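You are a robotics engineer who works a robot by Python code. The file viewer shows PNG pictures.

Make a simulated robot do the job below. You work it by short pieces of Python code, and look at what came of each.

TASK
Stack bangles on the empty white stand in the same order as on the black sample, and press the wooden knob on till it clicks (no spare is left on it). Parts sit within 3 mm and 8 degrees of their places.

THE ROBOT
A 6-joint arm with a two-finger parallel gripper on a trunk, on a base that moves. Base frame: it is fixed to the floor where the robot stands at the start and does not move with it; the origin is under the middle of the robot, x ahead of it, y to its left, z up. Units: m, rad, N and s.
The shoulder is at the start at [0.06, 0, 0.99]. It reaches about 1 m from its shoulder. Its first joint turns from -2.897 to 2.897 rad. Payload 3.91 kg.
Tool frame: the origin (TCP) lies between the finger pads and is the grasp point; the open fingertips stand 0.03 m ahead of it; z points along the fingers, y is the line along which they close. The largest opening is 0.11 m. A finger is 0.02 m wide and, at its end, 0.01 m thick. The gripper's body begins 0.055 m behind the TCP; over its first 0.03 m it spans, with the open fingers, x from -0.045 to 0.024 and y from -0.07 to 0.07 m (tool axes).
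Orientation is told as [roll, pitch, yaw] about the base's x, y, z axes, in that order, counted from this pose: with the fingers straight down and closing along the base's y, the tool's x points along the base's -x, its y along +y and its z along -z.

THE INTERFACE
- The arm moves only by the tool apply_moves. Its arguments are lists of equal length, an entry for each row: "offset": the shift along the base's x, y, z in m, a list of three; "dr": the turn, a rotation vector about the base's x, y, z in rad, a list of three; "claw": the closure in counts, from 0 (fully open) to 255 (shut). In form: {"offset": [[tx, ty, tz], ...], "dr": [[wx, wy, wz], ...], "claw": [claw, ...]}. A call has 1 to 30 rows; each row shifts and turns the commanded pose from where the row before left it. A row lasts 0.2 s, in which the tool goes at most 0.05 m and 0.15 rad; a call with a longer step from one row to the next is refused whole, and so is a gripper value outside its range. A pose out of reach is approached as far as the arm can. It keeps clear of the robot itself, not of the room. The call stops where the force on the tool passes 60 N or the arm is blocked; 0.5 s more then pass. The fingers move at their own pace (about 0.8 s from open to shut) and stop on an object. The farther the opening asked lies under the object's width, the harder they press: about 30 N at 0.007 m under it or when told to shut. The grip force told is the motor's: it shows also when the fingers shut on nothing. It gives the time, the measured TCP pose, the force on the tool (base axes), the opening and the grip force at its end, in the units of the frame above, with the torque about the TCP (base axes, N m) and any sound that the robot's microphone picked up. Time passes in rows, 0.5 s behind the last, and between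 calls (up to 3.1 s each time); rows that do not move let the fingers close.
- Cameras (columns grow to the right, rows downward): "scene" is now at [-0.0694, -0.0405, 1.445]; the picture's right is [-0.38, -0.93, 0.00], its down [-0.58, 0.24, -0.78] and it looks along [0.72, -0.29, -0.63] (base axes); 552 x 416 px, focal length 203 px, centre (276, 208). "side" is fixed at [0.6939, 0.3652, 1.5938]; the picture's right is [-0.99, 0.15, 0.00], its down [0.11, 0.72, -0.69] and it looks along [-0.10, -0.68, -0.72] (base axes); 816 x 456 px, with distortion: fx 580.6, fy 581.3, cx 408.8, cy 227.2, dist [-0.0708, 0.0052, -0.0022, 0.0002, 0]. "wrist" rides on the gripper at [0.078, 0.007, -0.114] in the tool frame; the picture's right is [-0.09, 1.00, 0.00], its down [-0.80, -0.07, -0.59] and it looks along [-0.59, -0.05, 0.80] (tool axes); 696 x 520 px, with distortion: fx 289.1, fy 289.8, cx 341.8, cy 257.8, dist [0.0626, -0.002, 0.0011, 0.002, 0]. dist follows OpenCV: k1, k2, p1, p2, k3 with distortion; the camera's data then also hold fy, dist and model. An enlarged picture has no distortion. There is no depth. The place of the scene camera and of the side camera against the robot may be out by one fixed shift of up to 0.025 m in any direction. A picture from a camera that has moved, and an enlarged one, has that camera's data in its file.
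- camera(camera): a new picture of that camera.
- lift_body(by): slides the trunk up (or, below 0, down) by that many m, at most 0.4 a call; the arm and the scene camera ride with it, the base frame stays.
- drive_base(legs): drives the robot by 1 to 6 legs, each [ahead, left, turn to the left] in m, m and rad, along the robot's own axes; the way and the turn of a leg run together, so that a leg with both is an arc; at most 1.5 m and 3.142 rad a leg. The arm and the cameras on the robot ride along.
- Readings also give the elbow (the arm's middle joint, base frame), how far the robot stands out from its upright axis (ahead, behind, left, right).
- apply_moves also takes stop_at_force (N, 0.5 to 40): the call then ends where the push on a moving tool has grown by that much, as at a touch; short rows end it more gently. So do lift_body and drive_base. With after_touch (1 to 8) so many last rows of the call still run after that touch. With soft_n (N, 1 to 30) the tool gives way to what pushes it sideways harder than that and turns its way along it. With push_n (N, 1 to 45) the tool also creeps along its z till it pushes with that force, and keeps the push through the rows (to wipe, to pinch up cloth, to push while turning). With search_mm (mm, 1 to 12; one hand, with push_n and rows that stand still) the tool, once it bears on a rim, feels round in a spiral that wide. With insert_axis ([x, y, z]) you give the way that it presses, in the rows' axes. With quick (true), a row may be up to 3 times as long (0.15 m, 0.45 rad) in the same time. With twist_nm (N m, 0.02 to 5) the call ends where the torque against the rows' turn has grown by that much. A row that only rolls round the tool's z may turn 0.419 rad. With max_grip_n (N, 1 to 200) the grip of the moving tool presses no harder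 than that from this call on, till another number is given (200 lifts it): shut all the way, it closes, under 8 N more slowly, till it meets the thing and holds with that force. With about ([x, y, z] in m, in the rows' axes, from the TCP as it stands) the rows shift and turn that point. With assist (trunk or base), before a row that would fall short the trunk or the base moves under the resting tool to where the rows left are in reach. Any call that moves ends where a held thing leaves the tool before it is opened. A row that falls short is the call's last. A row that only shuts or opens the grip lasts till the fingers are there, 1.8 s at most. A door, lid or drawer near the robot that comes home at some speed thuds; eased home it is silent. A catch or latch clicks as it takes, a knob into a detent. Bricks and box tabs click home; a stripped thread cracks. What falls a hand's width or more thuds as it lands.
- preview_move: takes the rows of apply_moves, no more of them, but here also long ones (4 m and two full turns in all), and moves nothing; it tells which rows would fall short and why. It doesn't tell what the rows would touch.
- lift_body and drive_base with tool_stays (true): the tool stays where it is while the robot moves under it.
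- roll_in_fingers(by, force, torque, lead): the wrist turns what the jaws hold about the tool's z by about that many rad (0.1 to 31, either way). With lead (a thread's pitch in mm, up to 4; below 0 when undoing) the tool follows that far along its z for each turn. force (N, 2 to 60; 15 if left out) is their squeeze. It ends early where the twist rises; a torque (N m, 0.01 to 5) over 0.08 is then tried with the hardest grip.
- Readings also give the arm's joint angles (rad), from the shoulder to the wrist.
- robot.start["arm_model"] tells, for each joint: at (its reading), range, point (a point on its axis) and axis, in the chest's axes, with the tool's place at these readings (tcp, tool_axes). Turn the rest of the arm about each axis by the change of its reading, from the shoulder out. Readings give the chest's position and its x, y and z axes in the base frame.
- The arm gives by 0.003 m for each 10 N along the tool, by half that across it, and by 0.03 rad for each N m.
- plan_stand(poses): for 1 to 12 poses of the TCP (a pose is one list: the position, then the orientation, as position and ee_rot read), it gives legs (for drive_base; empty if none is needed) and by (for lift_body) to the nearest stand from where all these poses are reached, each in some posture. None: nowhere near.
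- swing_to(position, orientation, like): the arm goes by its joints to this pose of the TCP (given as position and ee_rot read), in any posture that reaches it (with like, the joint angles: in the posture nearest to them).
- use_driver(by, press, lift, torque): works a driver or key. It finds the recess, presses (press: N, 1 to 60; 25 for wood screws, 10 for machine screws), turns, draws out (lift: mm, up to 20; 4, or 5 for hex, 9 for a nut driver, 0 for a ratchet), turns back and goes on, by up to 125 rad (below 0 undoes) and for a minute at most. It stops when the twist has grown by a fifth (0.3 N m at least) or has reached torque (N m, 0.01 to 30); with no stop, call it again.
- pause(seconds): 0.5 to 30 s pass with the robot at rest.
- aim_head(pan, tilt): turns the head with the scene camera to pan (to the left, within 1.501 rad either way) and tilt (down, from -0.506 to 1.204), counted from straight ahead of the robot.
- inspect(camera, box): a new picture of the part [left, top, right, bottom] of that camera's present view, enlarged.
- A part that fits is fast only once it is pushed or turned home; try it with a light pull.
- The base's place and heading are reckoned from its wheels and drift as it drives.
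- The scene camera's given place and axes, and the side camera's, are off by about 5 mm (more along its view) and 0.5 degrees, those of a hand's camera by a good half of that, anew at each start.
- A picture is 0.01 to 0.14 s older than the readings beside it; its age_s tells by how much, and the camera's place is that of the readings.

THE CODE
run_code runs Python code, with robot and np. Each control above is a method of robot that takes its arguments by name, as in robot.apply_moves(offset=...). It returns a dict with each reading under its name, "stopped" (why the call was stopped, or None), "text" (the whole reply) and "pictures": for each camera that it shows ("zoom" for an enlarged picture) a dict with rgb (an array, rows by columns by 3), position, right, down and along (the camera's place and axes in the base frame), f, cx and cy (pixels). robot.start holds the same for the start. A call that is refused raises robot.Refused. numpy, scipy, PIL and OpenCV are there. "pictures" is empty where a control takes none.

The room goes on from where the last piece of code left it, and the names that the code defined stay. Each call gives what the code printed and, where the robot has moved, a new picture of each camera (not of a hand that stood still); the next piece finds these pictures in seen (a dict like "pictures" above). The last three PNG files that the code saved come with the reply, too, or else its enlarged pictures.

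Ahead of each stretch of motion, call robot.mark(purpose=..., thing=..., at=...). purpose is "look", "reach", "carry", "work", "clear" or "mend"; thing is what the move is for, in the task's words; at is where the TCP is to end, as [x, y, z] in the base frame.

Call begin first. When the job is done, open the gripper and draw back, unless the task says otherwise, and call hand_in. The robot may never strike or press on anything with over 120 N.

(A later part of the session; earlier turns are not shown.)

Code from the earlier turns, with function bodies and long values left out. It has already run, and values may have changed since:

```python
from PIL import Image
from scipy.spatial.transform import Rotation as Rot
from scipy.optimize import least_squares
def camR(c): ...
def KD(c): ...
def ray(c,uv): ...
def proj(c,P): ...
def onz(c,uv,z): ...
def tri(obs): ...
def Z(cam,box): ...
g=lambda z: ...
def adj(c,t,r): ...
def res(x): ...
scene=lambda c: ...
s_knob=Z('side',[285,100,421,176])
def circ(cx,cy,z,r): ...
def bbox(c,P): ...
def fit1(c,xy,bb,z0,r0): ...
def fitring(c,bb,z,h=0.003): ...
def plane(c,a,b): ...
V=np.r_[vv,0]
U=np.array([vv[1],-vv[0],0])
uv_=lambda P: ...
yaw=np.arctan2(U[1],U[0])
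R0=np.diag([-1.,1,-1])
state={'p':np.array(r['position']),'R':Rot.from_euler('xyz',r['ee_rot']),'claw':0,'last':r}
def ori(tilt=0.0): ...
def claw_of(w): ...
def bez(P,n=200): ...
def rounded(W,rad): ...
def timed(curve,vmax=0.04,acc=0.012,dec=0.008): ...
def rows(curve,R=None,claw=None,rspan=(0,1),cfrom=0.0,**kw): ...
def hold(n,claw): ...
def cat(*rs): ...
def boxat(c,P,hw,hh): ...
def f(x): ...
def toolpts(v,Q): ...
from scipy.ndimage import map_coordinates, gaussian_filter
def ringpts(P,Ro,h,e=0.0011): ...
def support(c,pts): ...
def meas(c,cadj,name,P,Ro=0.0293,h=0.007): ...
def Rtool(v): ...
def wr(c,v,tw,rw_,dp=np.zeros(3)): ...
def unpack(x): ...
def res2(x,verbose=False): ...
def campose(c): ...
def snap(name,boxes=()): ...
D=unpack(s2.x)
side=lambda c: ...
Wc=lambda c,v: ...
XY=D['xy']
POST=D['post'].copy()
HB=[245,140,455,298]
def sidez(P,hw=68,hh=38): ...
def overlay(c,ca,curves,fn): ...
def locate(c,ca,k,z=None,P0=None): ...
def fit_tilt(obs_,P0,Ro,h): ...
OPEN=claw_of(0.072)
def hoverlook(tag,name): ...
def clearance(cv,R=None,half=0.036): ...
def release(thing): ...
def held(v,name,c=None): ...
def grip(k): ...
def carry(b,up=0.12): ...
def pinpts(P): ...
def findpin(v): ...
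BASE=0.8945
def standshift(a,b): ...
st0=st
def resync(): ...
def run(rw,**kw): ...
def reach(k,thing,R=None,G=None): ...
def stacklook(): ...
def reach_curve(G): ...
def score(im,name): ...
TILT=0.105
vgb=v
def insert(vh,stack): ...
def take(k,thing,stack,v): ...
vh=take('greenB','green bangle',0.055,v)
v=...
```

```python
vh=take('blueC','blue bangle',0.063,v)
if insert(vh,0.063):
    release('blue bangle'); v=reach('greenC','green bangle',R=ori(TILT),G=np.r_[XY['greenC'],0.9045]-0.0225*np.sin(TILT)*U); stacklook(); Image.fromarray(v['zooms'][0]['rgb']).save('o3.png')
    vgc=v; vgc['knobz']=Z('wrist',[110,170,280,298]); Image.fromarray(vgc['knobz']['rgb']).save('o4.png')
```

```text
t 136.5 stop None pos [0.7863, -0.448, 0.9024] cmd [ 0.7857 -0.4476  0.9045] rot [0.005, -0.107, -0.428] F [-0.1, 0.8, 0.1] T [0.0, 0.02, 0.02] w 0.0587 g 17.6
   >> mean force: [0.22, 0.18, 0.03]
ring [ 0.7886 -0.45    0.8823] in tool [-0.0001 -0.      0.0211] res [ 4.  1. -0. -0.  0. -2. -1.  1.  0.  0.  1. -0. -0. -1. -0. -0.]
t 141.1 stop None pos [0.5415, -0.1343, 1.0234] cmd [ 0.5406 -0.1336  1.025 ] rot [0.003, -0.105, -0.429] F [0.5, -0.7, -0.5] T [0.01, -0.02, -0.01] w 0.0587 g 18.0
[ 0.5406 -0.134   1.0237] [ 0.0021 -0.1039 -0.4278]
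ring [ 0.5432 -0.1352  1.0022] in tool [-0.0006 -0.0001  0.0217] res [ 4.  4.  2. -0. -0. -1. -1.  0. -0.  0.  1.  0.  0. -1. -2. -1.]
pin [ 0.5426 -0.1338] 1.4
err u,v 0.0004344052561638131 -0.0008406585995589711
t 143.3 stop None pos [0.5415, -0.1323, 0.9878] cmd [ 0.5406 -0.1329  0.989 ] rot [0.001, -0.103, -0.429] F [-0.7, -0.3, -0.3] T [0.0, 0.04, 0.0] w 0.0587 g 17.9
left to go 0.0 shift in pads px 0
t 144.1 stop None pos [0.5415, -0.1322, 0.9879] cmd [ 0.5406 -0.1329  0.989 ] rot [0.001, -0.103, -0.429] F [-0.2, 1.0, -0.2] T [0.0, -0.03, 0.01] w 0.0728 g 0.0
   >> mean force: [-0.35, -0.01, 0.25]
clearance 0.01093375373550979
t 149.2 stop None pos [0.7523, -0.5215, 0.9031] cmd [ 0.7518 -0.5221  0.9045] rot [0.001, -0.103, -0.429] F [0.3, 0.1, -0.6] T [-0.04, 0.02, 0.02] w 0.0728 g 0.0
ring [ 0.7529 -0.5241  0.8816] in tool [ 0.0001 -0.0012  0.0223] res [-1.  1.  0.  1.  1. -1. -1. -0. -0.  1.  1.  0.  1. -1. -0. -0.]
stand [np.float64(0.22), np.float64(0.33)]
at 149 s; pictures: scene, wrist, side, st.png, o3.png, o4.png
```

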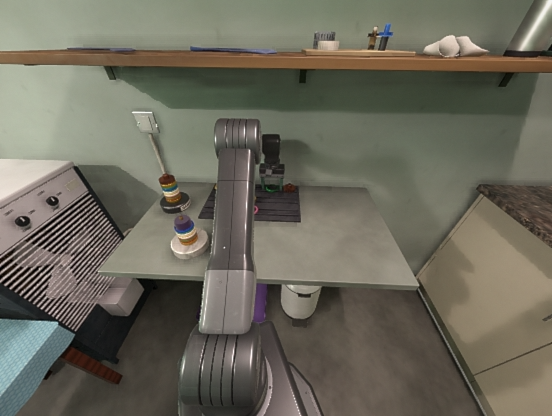

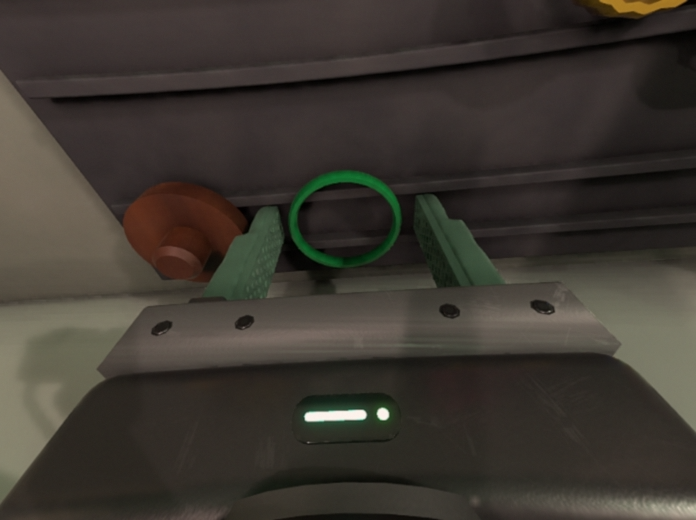

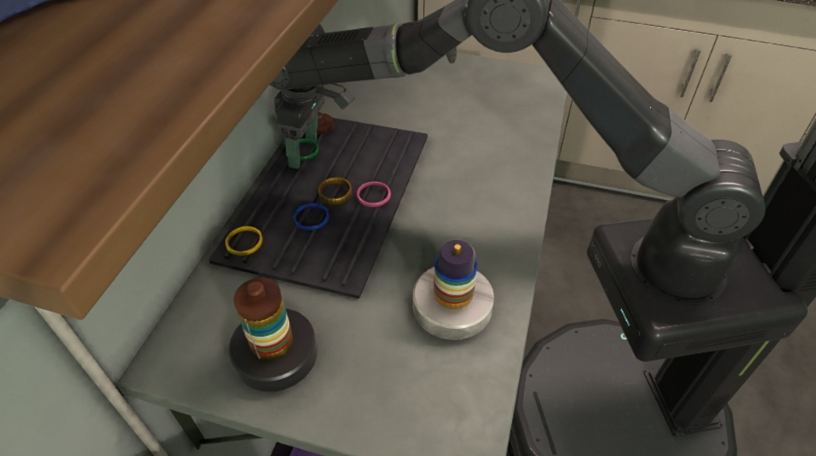

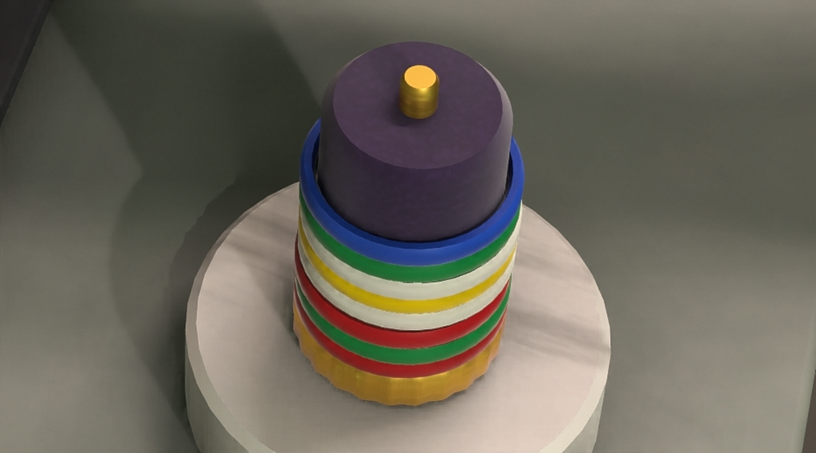

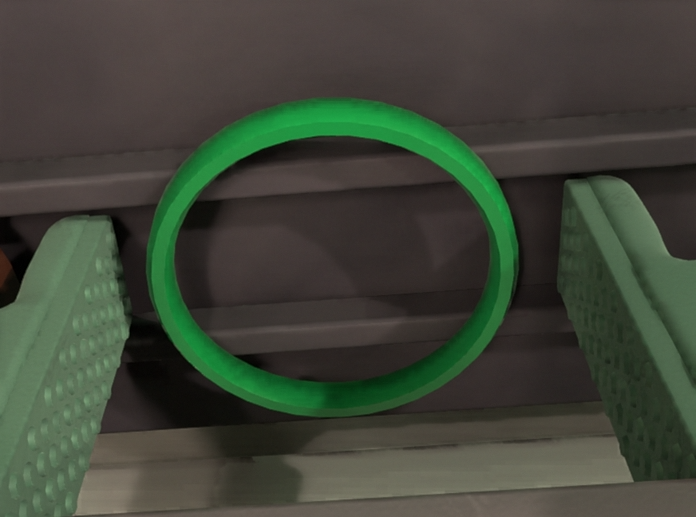

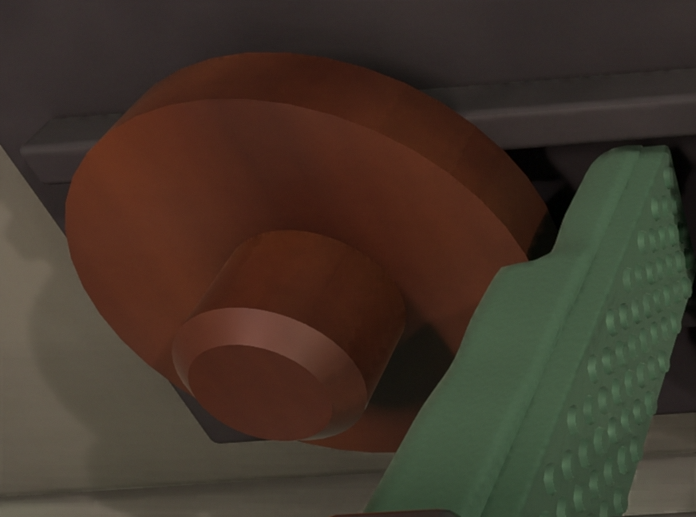

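```python
vh=take('greenC','green bangle',0.070,v)
if insert(vh,0.070): release('green bangle')
stacklook()
sg2=sidez(np.array([0.70,-0.394,0.885])); Image.fromarray(sg2['rgb']).save('o3.png')
P0=np.array([0.6999,-0.3942,0.885])
m1=meas(sg2,side(sg2),'gold',P0,D['Rg'],D['hg']); cz=vgb['goldz']; m2=meas(cz,Wc(cz,vgb),'gold',P0,D['Rg'],D['hg'])
al=np.ones(16,bool)
o=fit_tilt([(side(sg2),m1,al)]+([(Wc(cz,vgb),m2,al)] if m2 is not None else []),P0,D['Rg'],D['hg']); print(o)
print(locate(sg2,side(sg2),'goldB',P0=np.r_[P0[:2],D['zr']+D['hg']/2]))
for k in ('blueB','pink'): print(k,locate(sg2,side(sg2),k),XY[k],uv_(np.r_[XY[k],0])-uv_(P0))
```

```text
t 150.9 stop None pos [0.7524, -0.5217, 0.9032] cmd [ 0.7518 -0.5221  0.9045] rot [0.003, -0.103, -0.429] F [0.2, -0.3, 1.0] T [0.0, 0.01, 0.02] w 0.0587 g 18.2
   >> mean force: [0.0, -0.04, 0.42]
no ring outline
t 155.7 stop None pos [0.5424, -0.1308, 1.0229] cmd [ 0.5414 -0.1326  1.025 ] rot [0.003, -0.103, -0.429] F [1.2, -0.3, -0.4] T [0.03, 0.04, -0.04] w 0.0587 g 17.2
[ 0.5404 -0.1311  1.0235] [ 0.004  -0.1042 -0.4279]
ring [ 0.5438 -0.1326  1.0004] in tool [-0.0013 -0.0001  0.0233] res [ 3.  2.  1. -1. -0. -1. -1.  0.  1.  0. -0.  1.  0. -1. -2. -1.]
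pin [ 0.5416 -0.1342] 1.2
err u,v -0.0004352914435799014 0.001224398321599049
t 157.7 stop stopped in row 7: the force on the tool changed by as much as was asked; the commanded pose now lies on the row's line, as far along as the tool got pos [0.5424, -0.1338, 1.0013] cmd [ 0.5413 -0.1335  1.0013] rot [0.005, -0.103, -0.429] F [-0.3, 1.0, 2.7] T [0.06, 0.0, 0.0] w 0.0587 g 18.0
left to go 0.005304261800951227 shift in pads px 49
stand [np.float64(0.23), np.float64(0.27)]
(array([ 0.6989, -0.3924,  0.8851, -0.0315,  0.0105]), array([ 5.5,  6.2,  7.2,  6.9,  5.6,  3.5,  0.2, -0.9, -5.3, -5.8, -5.1, -2.9, -0.8,  1. ,  2.7,  3.6,  0.8,  0.4,  0.2,  0.4,  1.4,  0.1,  0.8,  2.1,  0.4,
       -1.4, -0.1, -0.5, -1.3,  0.5, -2.2, -0. ]))
(array([ 0.7002, -0.3934]), np.float64(2.3481108365446346))
blueB None [ 0.7446 -0.3393] [[ 0.0177  0.0685 -0.885 ]]
pink (array([ 0.6335, -0.3787]), np.float64(2.9747105933201397)) [ 0.6336 -0.3787] [[-0.0668 -0.0136 -0.885 ]]
at 158 s; pictures: scene, wrist, side, o2.png, st.png, o3.png
```

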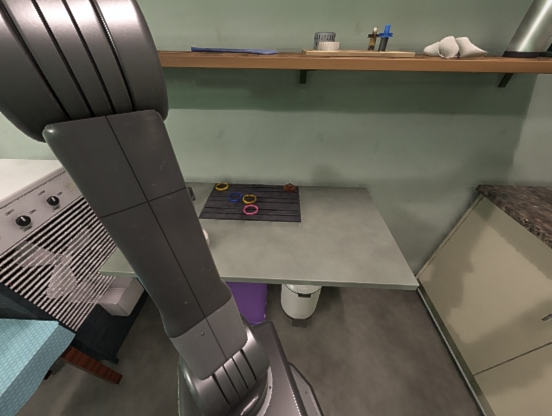

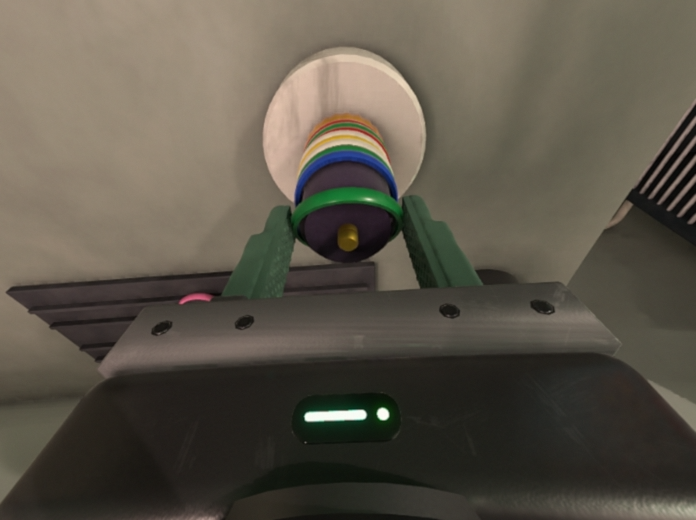

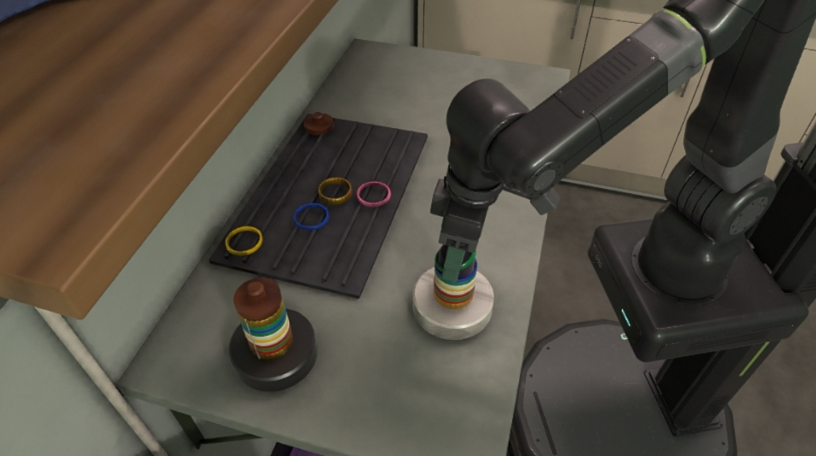

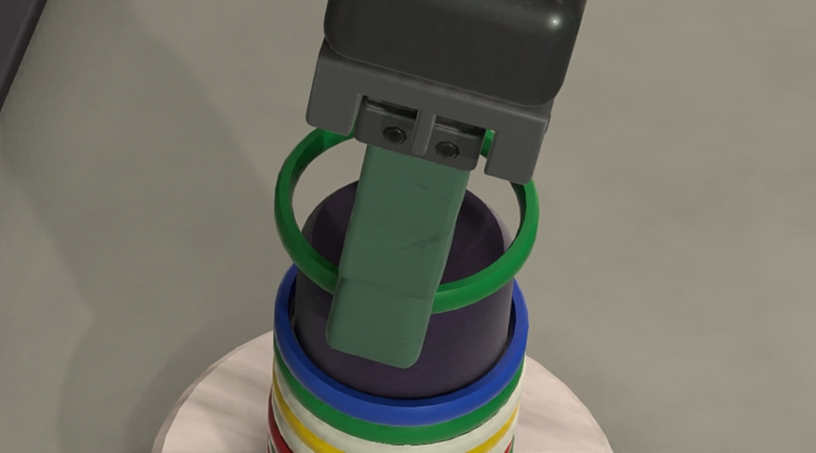

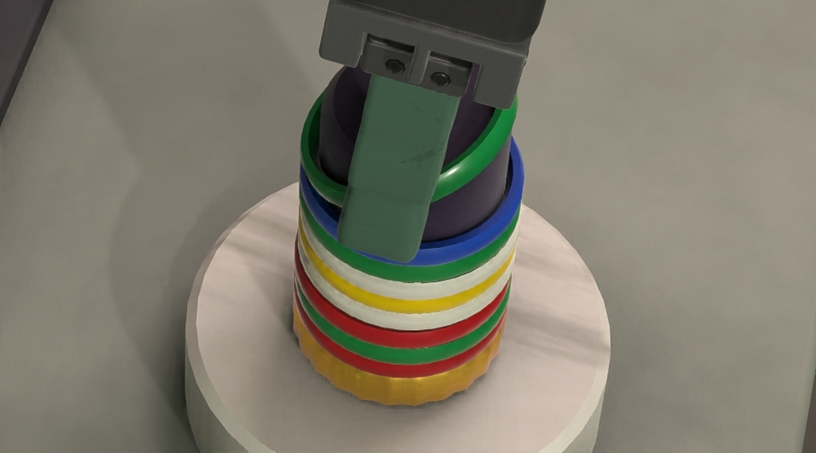

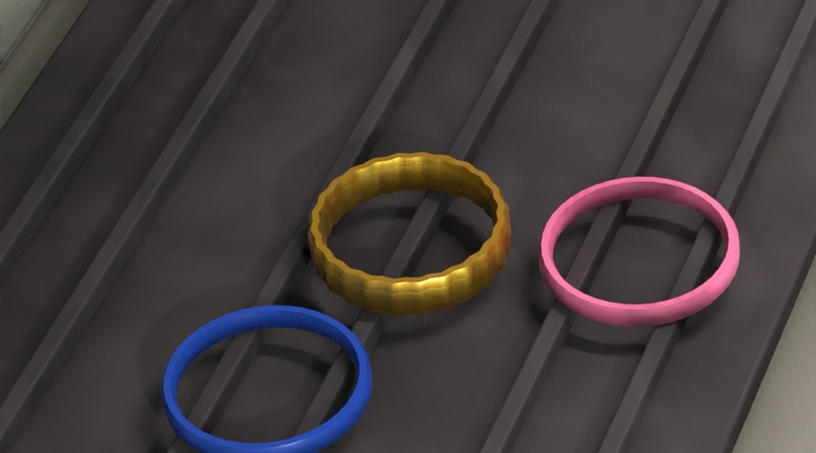

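```python
vj=snap('jam',[HB]); cj=vj['zooms'][0]; sj=sidez(POST+[0,0,-0.008])
def gmask(c):
    im=gaussian_filter(c['rgb'].astype(float),(.7,.7,0)); return (im[...,1]>1.9*im[...,0])&(im[...,1]>1.3*im[...,2])&(im[...,1]>25)
prof=[(0.0265,-.0035),(0.0288,-.0035),(0.0299,-.001),(0.0299,.001),(0.0288,.0035),(0.0265,.0035)]
def rp(x): return [Rot.from_rotvec(V*x[3]).apply(circ(0,0,z,r))+x[:3] for r,z in prof]
gm=gmask(cj); cols=np.arange(190,500,15); top=[];bot=[]
for x in cols:
    ys=np.nonzero(gm[120:300,x])[0]+120; runs=np.split(ys,np.nonzero(np.diff(ys)>6)[0]+1); ru=max(runs,key=len); top.append(ru[0]); bot.append(ru[-1])
ca=Wc(cj,vj)
def f(x):
    Y=[]
    for C in rp(x):
        q=proj(ca,C); near=((C-x[:3])@U)<0.002; q=q[near]; q=q[np.argsort(q[:,0])]; Y.append(np.interp(cols,q[:,0],q[:,1]))
    Y=np.array(Y); return np.r_[Y.min(0)-top,(Y.max(0)-bot)[3:-3],(x[:3]-(vj['p']+vh['rel']))/0.0002]
s=least_squares(f,np.r_[vj['p']+vh['rel'],0.3],x_scale=[.003]*3+[.1],loss='soft_l1'); print(s.x,np.degrees(s.x[3]),np.round(s.fun)); print('centre-post',uv_(s.x[:3]-POST),'rel',s.x[:3]-vj['p'])
print(findpin(vj)); jam=s.x
overlay(cj,ca,[rp(s.x)[i] for i in (1,5)],'o1.png'); overlay(sj,side(sj),[rp(s.x)[i] for i in (1,5)],'o2.png')
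```

```text
Traceback (most recent call last):
  File "code41", line 16, in <module>
    s=least_squares(f,np.r_[vj['p']+vh['rel'],0.3],x_scale=[.003]*3+[.1],loss='soft_l1'); print(s.x,np.degrees(s.x[3]),np.round(s.fun)); print('centre-post',uv_(s.x[:3]-POST),'rel',s.x[:3]-vj['p'])
  File "code41", line 14, in f
    q=proj(ca,C); near=((C-x[:3])@U)<0.002; q=q[near]; q=q[np.argsort(q[:,0])]; Y.append(np.interp(cols,q[:,0],q[:,1]))
                                                                                         ~~~~~~~~~^^^^^^^^^^^^^^^^^^^^
ValueError: array of sample points is empty
at 158 s; pictures: 255_zoom.png, 256_zoom.png
```

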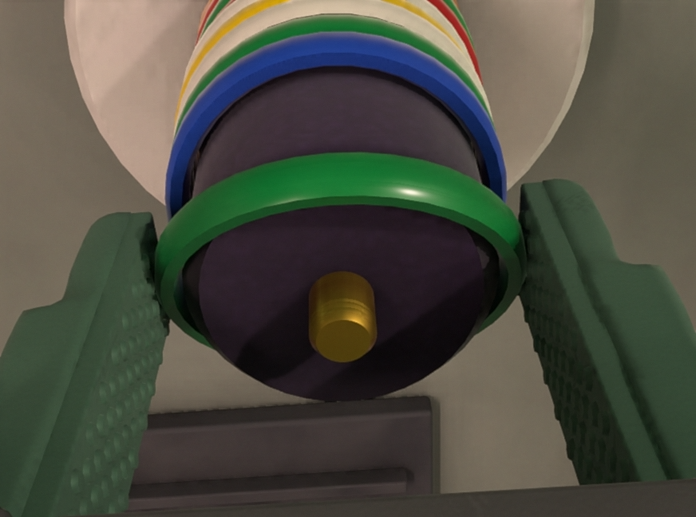

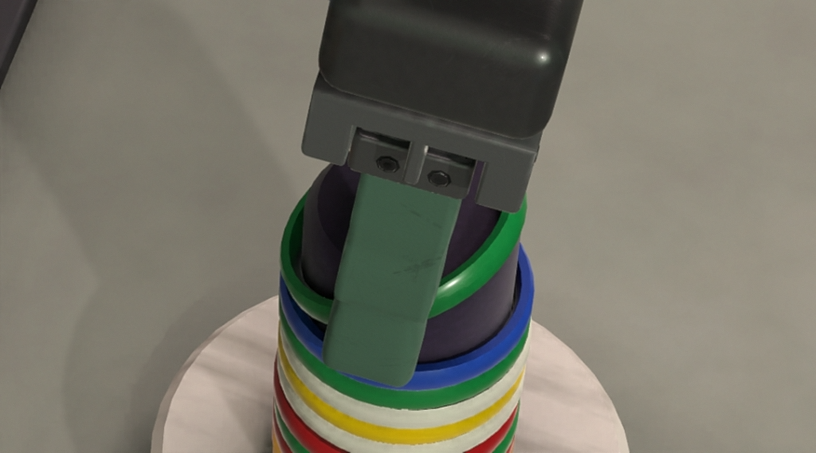

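```python
C0=vj['p']+vh['rel']
def f(x):
    pts=np.concatenate(rp(x)); qi=proj(ca,rp(x)[5])
    return np.r_[bbox(ca,pts)[:3]-[156,152,526],qi[:,1].min()-206,bbox(side(sj),pts)[[0,2]]-[280,527],(x[:3]-C0)/0.001]
s=least_squares(f,np.r_[C0,0.35],x_scale=[.003]*3+[.1],bounds=(np.r_[C0-.006,0],np.r_[C0+.006,.8])); jam=s.x
print(jam,np.degrees(jam[3]),np.round(s.fun,1)); pn=findpin(vj); print('centre-pin',uv_(jam[:3]-np.r_[pn,POST[2]]),'rel',jam[:3]-vj['p'])
overlay(cj,ca,[rp(s.x)[i] for i in (1,5)],'o1.png'); overlay(sj,side(sj),[rp(s.x)[i] for i in (1,5)],'o2.png')
```

```text
[ 0.5441 -0.1362  0.9785  0.4625] 26.498751615938637 [-2.1 -0.1  1.7 -0.7  0.6 -2.7 -0.9  0.7  0.5]
pin [ 0.5424 -0.1354] 1.4
centre-pin [[ 0.0018 -0.     -0.0088]] rel [ 0.0025 -0.0008 -0.0226]
at 158 s; pictures: o1.png, o2.png
```

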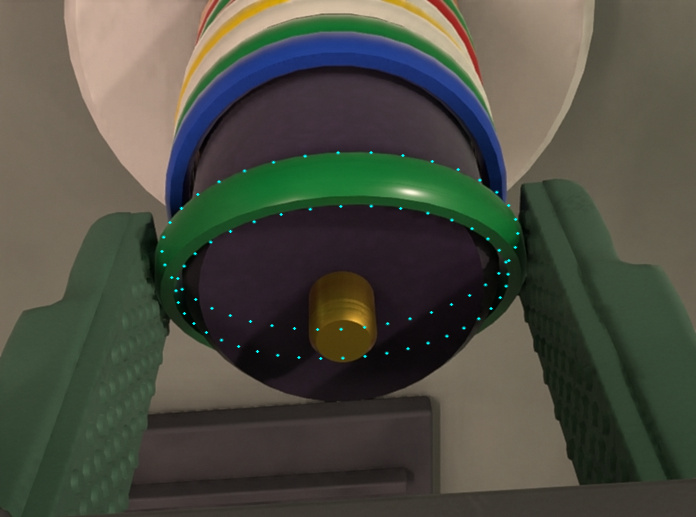

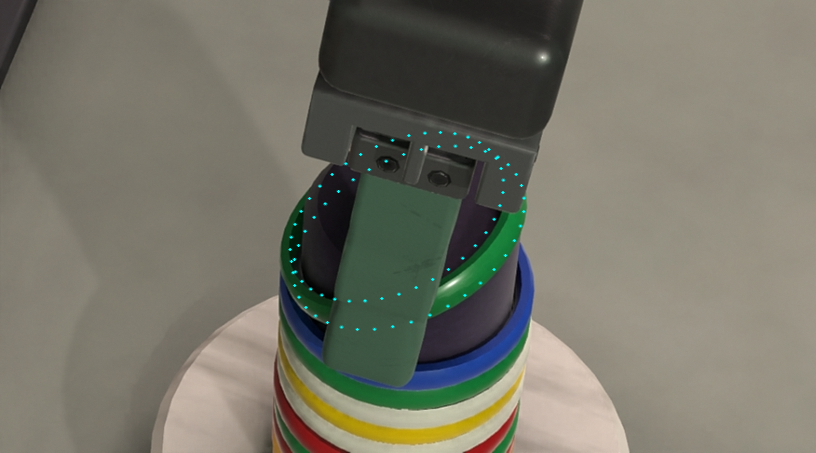

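```python
rel=np.array([0.0025,-0.0008,-0.0226]); Cc=state['p']+rel
angs=np.radians([0,2.5,5,8,11,14,17,20,22]); du=-0.0018*np.array([0,.25,.5,.75,.9,1,1,1,1]); dz=np.array([0,0.0003,0.0005,0.0005,0.0005,0,-0.001,-0.002,-0.0025])
Ps=np.array([Cc+d*U+[0,0,z]-Rot.from_rotvec(-V*a_).apply(rel) for a_,d,z in zip(angs,du,dz)])
rw=dict(offset=np.diff(Ps,axis=0).tolist(),dr=(-np.diff(angs)[:,None]*V).tolist(),claw=[255]*8)
pv=robot.preview_move(**rw)['text']; print(pv); assert 'every row' in pv
robot.mark(purpose='mend',thing='green bangle',at=Ps[-1].tolist())
Rb=state['R']; r=run(rw,stop_at_force=7)
if r['stopped']: state['R']=Rot.from_euler('xyz',r['ee_rot'])
vj2=snap('jam2',[HB]); st=sidez(POST-[0,0,0.05],76,43); print(standshift(st0,st))
```

```text
every row is in reach
t 159.8 stop None pos [0.5329, -0.1302, 0.9957] cmd [ 0.5321 -0.1293  0.9962] rot [0.008, -0.488, -0.431] F [0.6, 0.3, 0.6] T [0.02, 0.02, 0.07] w 0.0587 g 17.8
[np.float64(0.3), np.float64(0.29)]
at 160 s; pictures: scene, wrist, side, 260_zoom.png, 261_zoom.png
```

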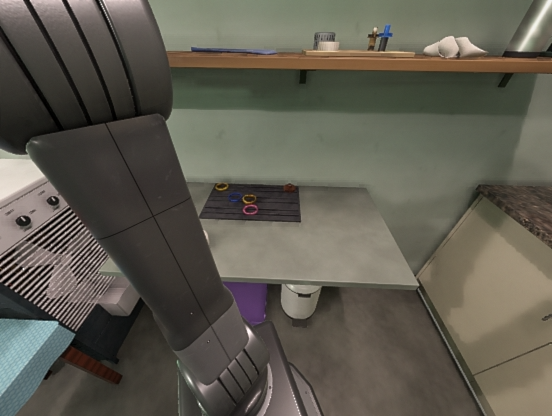

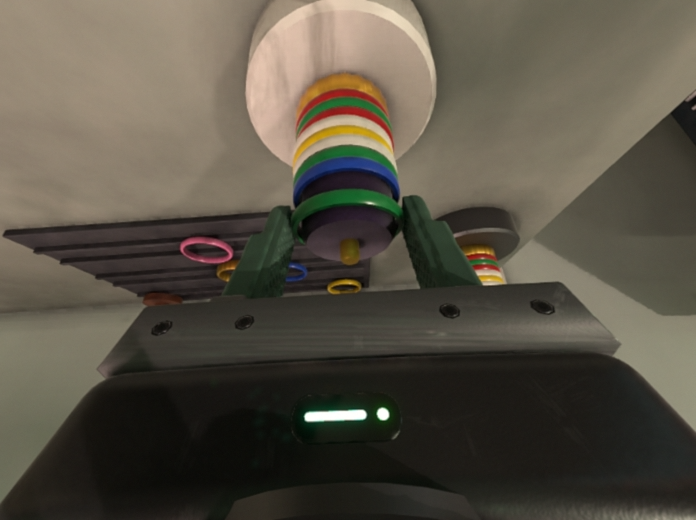

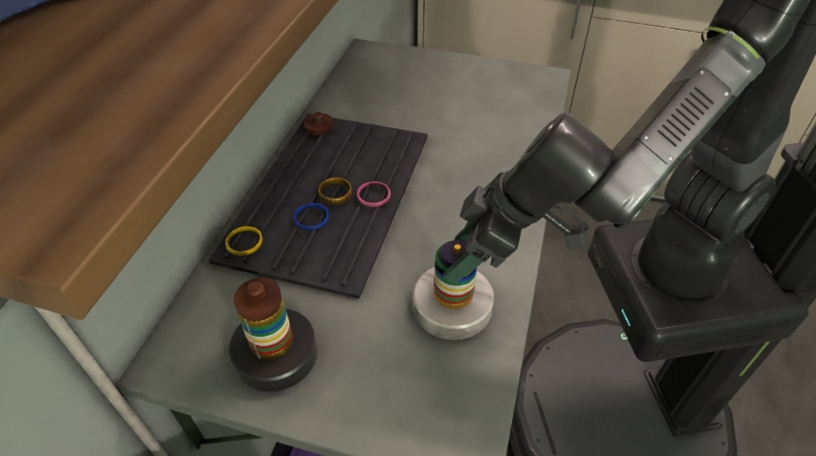

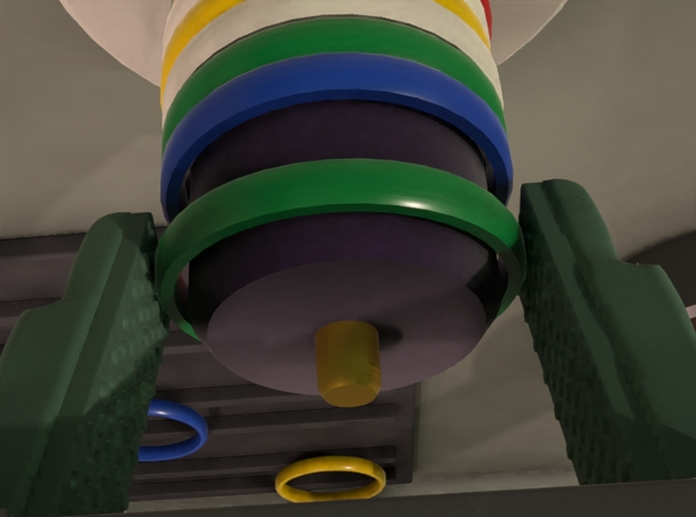

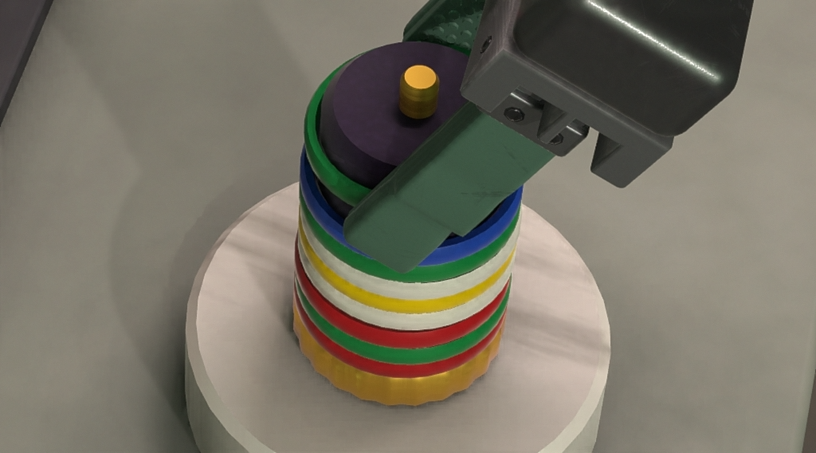

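```python
release('green bangle'); st=stacklook()
PHI=np.radians(28); RG=Rot.from_euler('xyz',[0,0,yaw+PHI]); XY['goldB']=np.array([0.6998,-0.3937])
G=np.r_[XY['goldB'],0.917]
cv=reach_curve(G); print(clearance(cv,R=state['R']),clearance(cv))
rw=rows(cv,R=RG,claw=OPEN,rspan=(0.08,0.8),dec=0.006); pv=robot.preview_move(**rw)['text']; assert 'every row' in pv
vchk=snap('rel',[HB]); gm=gmask(vchk['zooms'][0]); print('green rows',np.nonzero(gm[60:260,340])[0][[0,-1]]+60)
assert not gm[185:215,340].any()
robot.mark(purpose='reach',thing='gold bangle',at=[G[0],G[1],0.906])
r=run(rw); v=snap('pregoldB',[HB]); v['ring']=held(v,'goldB'); stacklook()
Image.fromarray(v['zooms'][0]['rgb']).save('o1.png'); Image.fromarray(sidez(G-[0,0,0.03])['rgb']).save('o2.png')
```

```text
t 160.6 stop None pos [0.5324, -0.1305, 0.9959] cmd [ 0.5321 -0.1293  0.9962] rot [0.007, -0.489, -0.432] F [0.5, -0.1, 0.7] T [0.01, -0.01, 0.02] w 0.072 g 0.0
   >> mean force: [0.33, 0.16, 0.12]
stand [np.float64(0.3), np.float64(0.29)]
0.010944087600603308 0.01083616478660044
green rows [ 92 137]
t 164.7 stop None pos [0.7016, -0.3941, 0.9138] cmd [ 0.6998 -0.3937  0.917 ] rot [0.001, -0.002, 0.058] F [0.6, -0.2, -0.1] T [0.03, 0.0, 0.01] w 0.072 g 0.0
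ring [ 0.6988 -0.3934  0.8846] in tool [0.0006 0.0011 0.0292] res [ 1.  0.  0. -0. -0. -0. -0. -1.  1.  1.  0. -0. -0. -1. -1.  3.]
stand [np.float64(0.01), np.float64(0.3)]
at 165 s; pictures: scene, wrist, side, st.png, o1.png, o2.png
```

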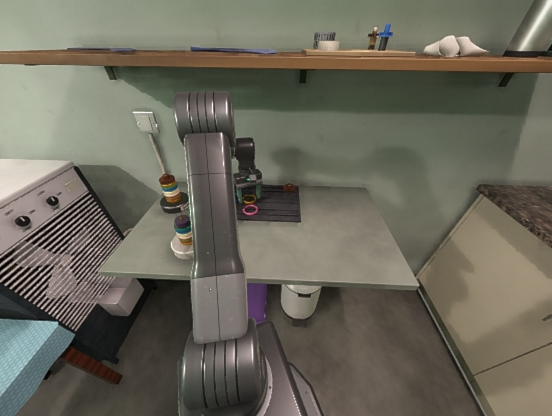

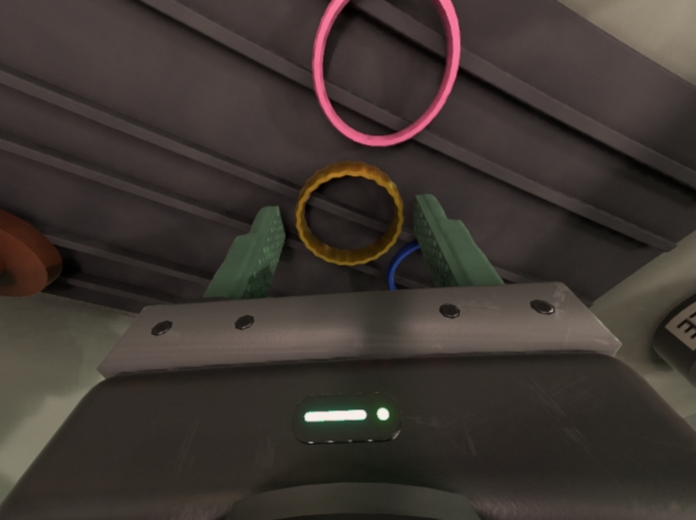

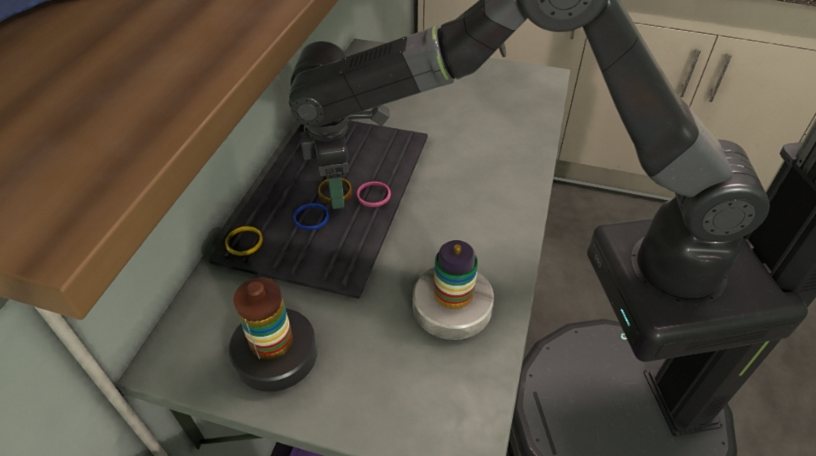

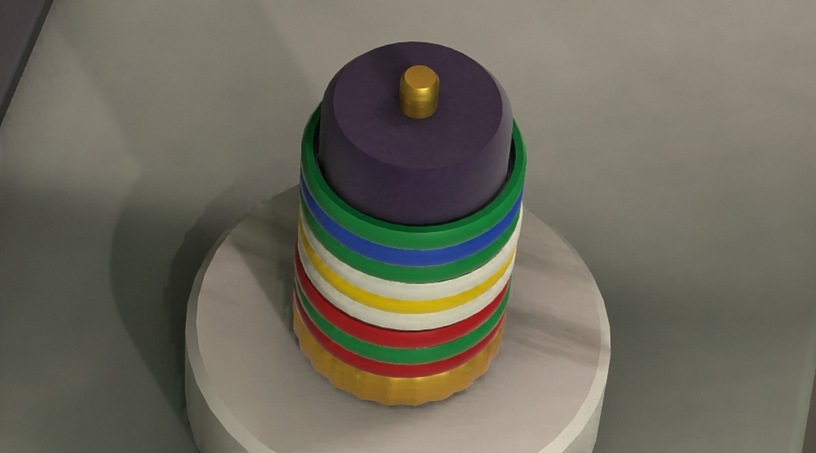

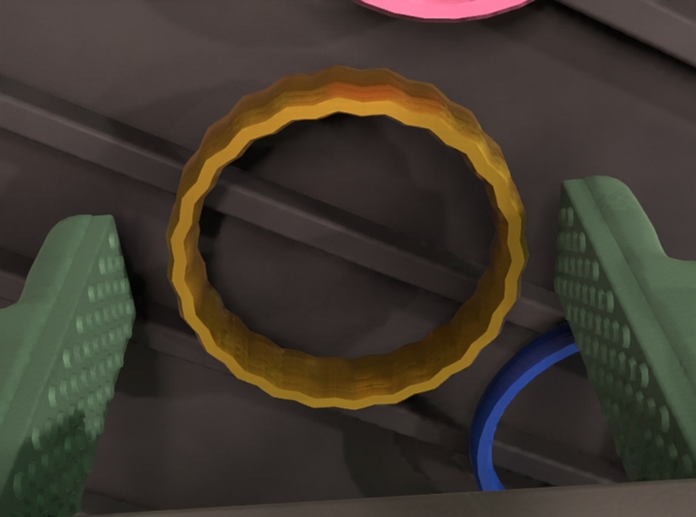

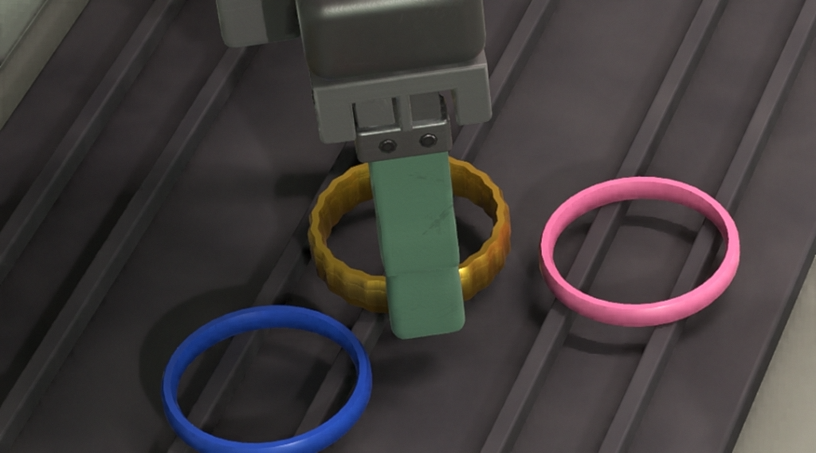

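```python
r=run(dict(offset=[[-0.0007,0.0011,-0.002],[0,0,-0.0025],[0,0,-0.0025],[0,0,-0.002]],dr=[[0,0,0]]*4,claw=[OPEN]*4),stop_at_force=3)
v=snap('pregoldB',[HB]); v['ring']=held(v,'goldB')
if not r['stopped']:
    vg=grip('goldB')
_=sidez(G-[0,0,0.03])
```

```text
t 165.9 stop None pos [0.6989, -0.3922, 0.9059] cmd [ 0.6991 -0.3926  0.908 ] rot [0.001, -0.002, 0.058] F [-0.1, -0.7, 0.9] T [-0.02, 0.0, 0.04] w 0.072 g 0.1
ring [ 0.6991 -0.3941  0.8854] in tool [-0.0012 -0.0012  0.0209] res [ 0.  0.  1. -0. -1. -1. -0. -0.  1.  1. -0. -0.  0. -1. -1.  3.]
t 167.0 stop None pos [0.6991, -0.3919, 0.9076] cmd [ 0.6991 -0.3926  0.908 ] rot [0.003, 0.0, 0.058] F [1.1, 0.5, 0.1] T [-0.02, -0.03, 0.01] w 0.0582 g 19.7
   >> mean force: [0.36, -0.36, -0.06]
ring [ 0.6989 -0.3948  0.8843] in tool [-0.0003 -0.0001  0.0215] res [ 2.  0.  0. -0. -1. -1. -0.  0.  0.  1.  0. -0. -0. -1. -1.  3.]
at 167 s; pictures: scene, wrist, side, 276_zoom.png, 279_zoom.png, 280_zoom.png
```

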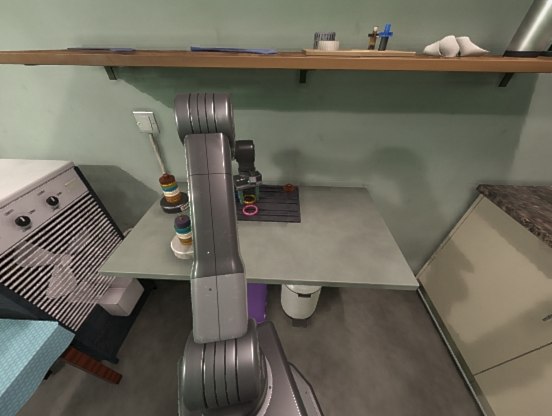

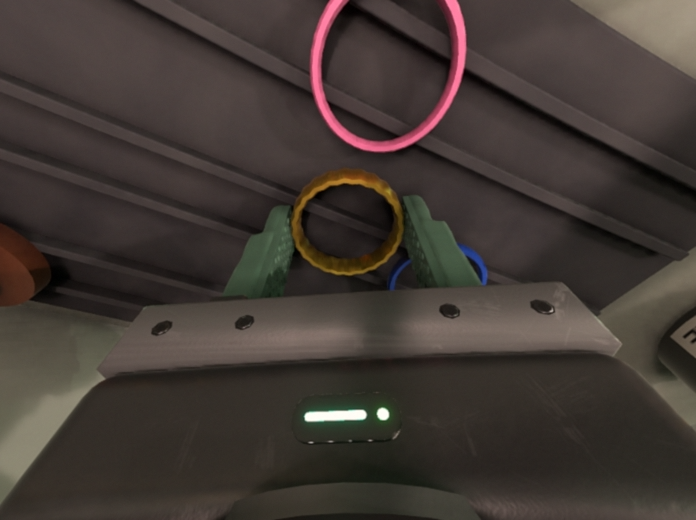

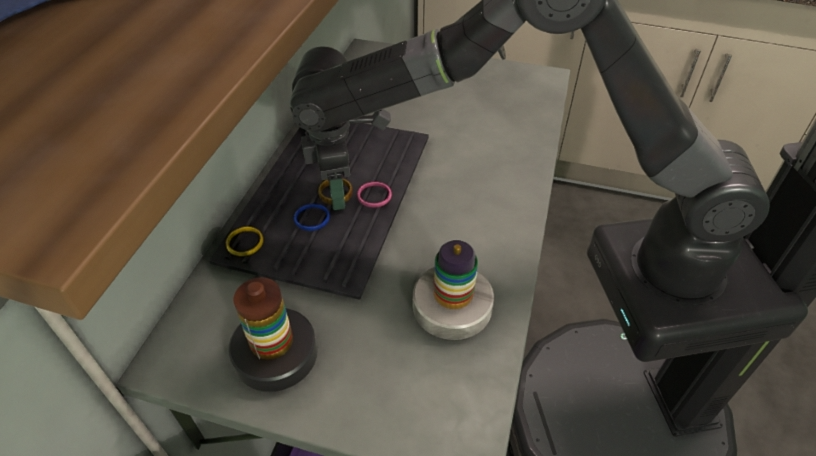

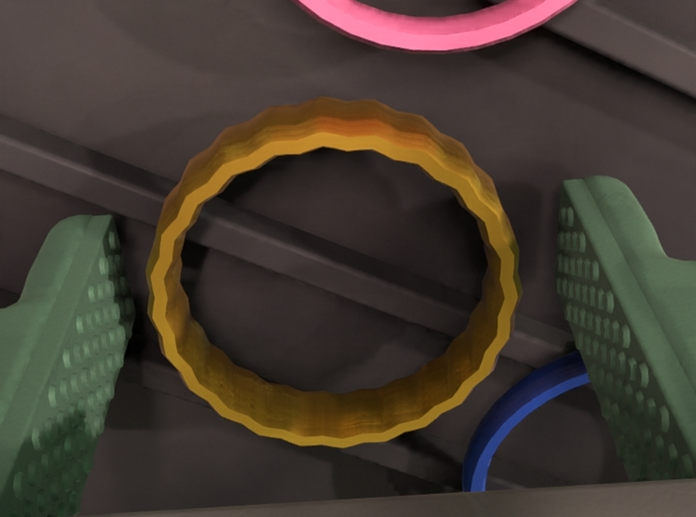

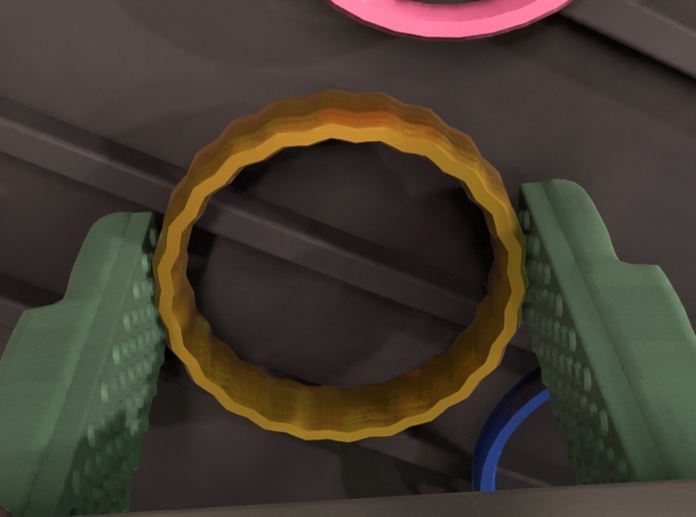

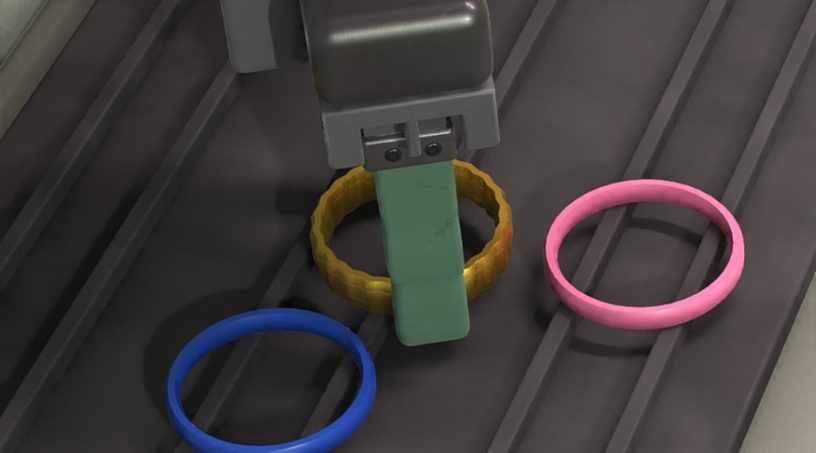

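```python
robot.mark(purpose='carry',thing='gold bangle',at=[POST[0],POST[1],BASE+0.076+0.0315])
r=run(rows(bez([state['p'],state['p']+[0,0,0.018]]),acc=0.005)); assert not r['stopped']
vl=snap('l',[HB]); held(vl,'goldB'); assert np.abs(vl['intool']-vg['intool']).max()<0.001
rel=ori().as_matrix()@R0@vl['intool']
a_=state['p']; b_=np.r_[POST[:2]-rel[:2],1.027]+[0.0002,-0.0004,0]
cv=bez([a_,np.r_[a_[:2],1.02],np.r_[a_[:2]*.85+b_[:2]*.15,1.065],np.r_[b_[:2],1.072],b_])
r=run(rows(cv,R=ori(),rspan=(0.1,0.8),acc=0.006)); assert not r['stopped']
vh=hoverlook('hgoldB','goldB'); vh['rel0']=rel; pn=findpin(vh); print(uv_(vh['p']+rel-np.r_[pn,0]))
print(bbox(side(vh['sf']),ringpts([POST[0],POST[1],vh['p'][2]+rel[2]],D['Rg'],D['hg'])))
```

```text
t 168.1 stop None pos [0.6997, -0.3933, 0.9253] cmd [ 0.6991 -0.3926  0.926 ] rot [0.003, 0.0, 0.058] F [0.5, -0.6, 0.0] T [0.0, -0.03, 0.01] w 0.0582 g 19.5
ring [ 0.6994 -0.395   0.9025] in tool [-0.0004 -0.0001  0.0216] res [ 2. -0.  1. -1. -1. -1. -0.  0.  1.  1.  0. -0. -0. -2. -1.  3.]
t 172.2 stop None pos [0.5423, -0.1349, 1.0253] cmd [ 0.5422 -0.134   1.027 ] rot [0.008, -0.002, -0.427] F [0.3, -0.2, -0.2] T [0.0, 0.0, 0.01] w 0.0582 g 18.9
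[ 0.5422 -0.136   1.0266] [ 0.0081 -0.0005 -0.4294]
no ring outline
pin [ 0.5422 -0.1351] 0.9
[[ 0.0008 -0.0009  1.0049]]
[278.3112  77.3958 546.4177 307.535 ]
at 172 s; pictures: scene, wrist, side, o1.png, o2.png
```

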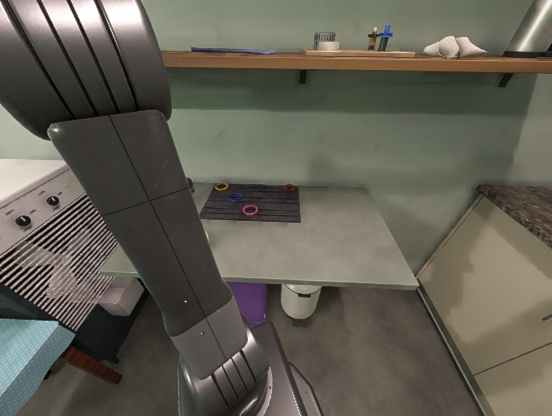

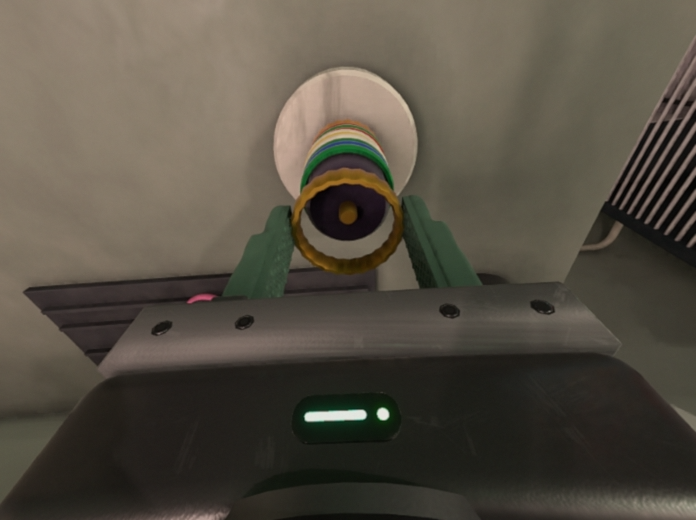

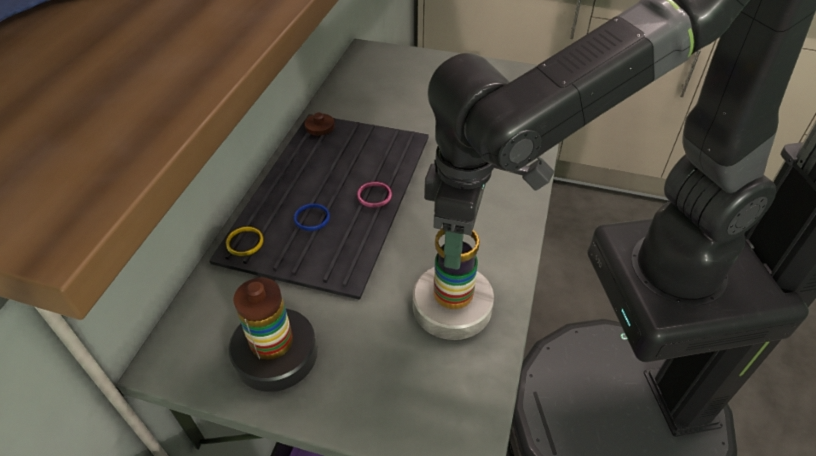

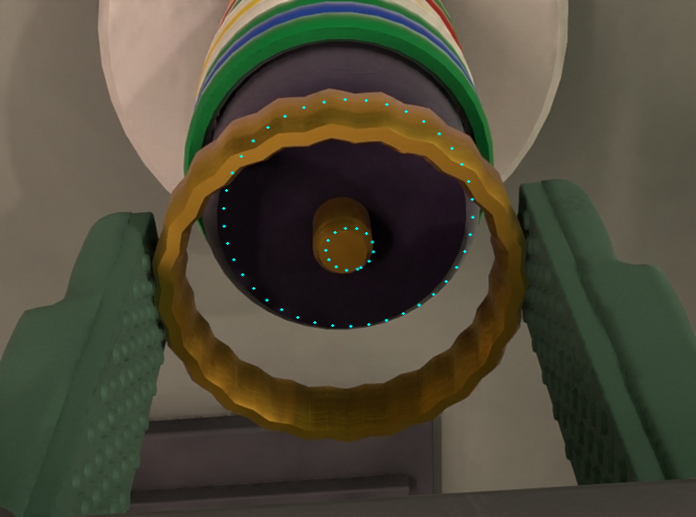

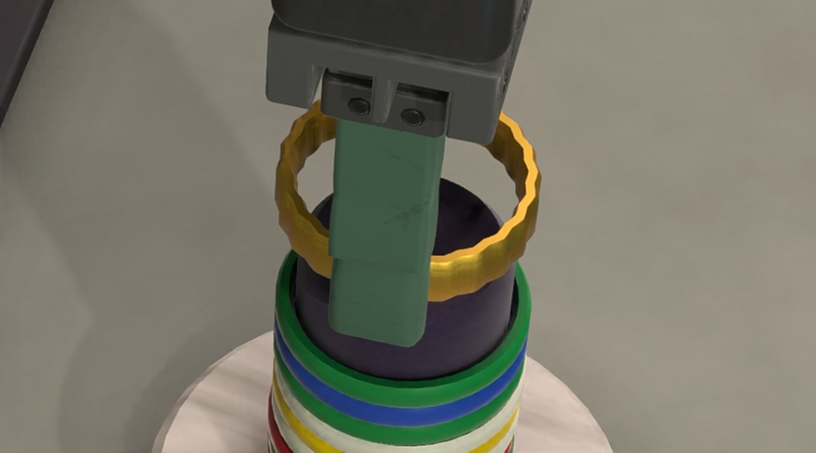

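```python
a_=state['p']; T=np.r_[(a_-0.0007*U+0.0004*V)[:2],BASE+0.076+0.0315]
cv=np.r_[bez([a_,np.r_[T[:2],a_[2]-0.002],np.r_[T[:2],a_[2]-0.007]]),T[None]]
r=run(rows(cv,vmax=0.004,acc=0.004,dec=0.004),stop_at_force=6)
if state['p'][2]-T[2]<0.003: release('gold bangle')
stacklook()
sk2=Z('side',[285,100,421,176]); Image.fromarray(sk2['rgb']).save('o1.png')
def kmask(c):
    im=gaussian_filter(c['rgb'].astype(float),(.7,.7,0)); return (im[...,0]>1.4*im[...,1])&(im[...,0]>1.45*im[...,2])&(im[...,0]>25)
for c_ in (s_knob,sk2):
    m=kmask(c_); m[:,330:]=0; m[230:]=0; yy,xx=np.nonzero(m); print(xx.mean(),yy.mean(),xx.min(),xx.max(),yy.min(),yy.max(),onz(side(c_),(xx.mean(),yy.mean()),0.886))
ck=Wc(vgc['knobz'],vgc); cs=side(s_knob)
def f(x):
    X_,Y_,z0,z1,z2,z3,rs,rt,dx,dy=x; k=lambda z,r:circ(X_+dx,Y_+dy,z,r); k2=lambda z,r:circ(X_,Y_,z,r)
    return np.r_[bbox(ck,k(z0,.03))[1]-52,bbox(ck,k(z1,.03))[[0,1,3]]-[65,99,452],bbox(ck,k(z1,rs))[[1,2]]-[230,405],bbox(ck,k(z2,rs))[:3]-[172,308,368],bbox(ck,k(z3,rt))-[187,345,334,440],
      bbox(cs,k2(z0,.03))[[2,3]]-[295,209],bbox(cs,k2(z1,.03))[0]-117,bbox(cs,k2(z3,rt))[[0,1,2,3]]-[174,71,223,100],bbox(cs,k2(z1,rs))[3]-149,dx/.001,dy/.001]
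s=least_squares(f,[.72,-.598,.878,.89,.903,.906,.011,.008,0,0],x_scale=.003); print(s.x,np.round(s.fun,1)); KN=s.x
```

```text
t 174.0 stop None pos [0.5426, -0.1331, 1.0008] cmd [ 0.5417 -0.1333  1.002 ] rot [0.008, 0.0, -0.427] F [-0.2, 0.4, 0.2] T [-0.01, -0.01, -0.01] w 0.0582 g 19.4
t 174.8 stop None pos [0.5415, -0.1328, 1.001] cmd [ 0.5417 -0.1333  1.002 ] rot [0.008, 0.0, -0.427] F [-0.2, 0.7, 0.4] T [0.01, 0.01, 0.03] w 0.0724 g 0.1
   >> mean force: [0.16, 0.27, -0.36]
stand [np.float64(0.29), np.float64(0.28)]
205.3331415420023 142.83680301286745 115 293 72 209 [[ 0.7202 -0.5957  0.886 ]]
210.10165855700308 145.3533720504369 120 298 74 212 [[ 0.7187 -0.594   0.886 ]]
[ 0.72   -0.6017  0.8762  0.8871  0.9023  0.9053  0.0112  0.0082  0.      0.0011] [ 0.8  0.  -0.6  0.9  0.3  1.   0.1 -0.4 -1.   0.7 -1.3 -0.9  0.8  1.9  1.  -1.7 -0.2 -0.5  0.2 -0.6  0.5  0.   1.1]
at 175 s; pictures: scene, wrist, side, st.png, o1.png
```

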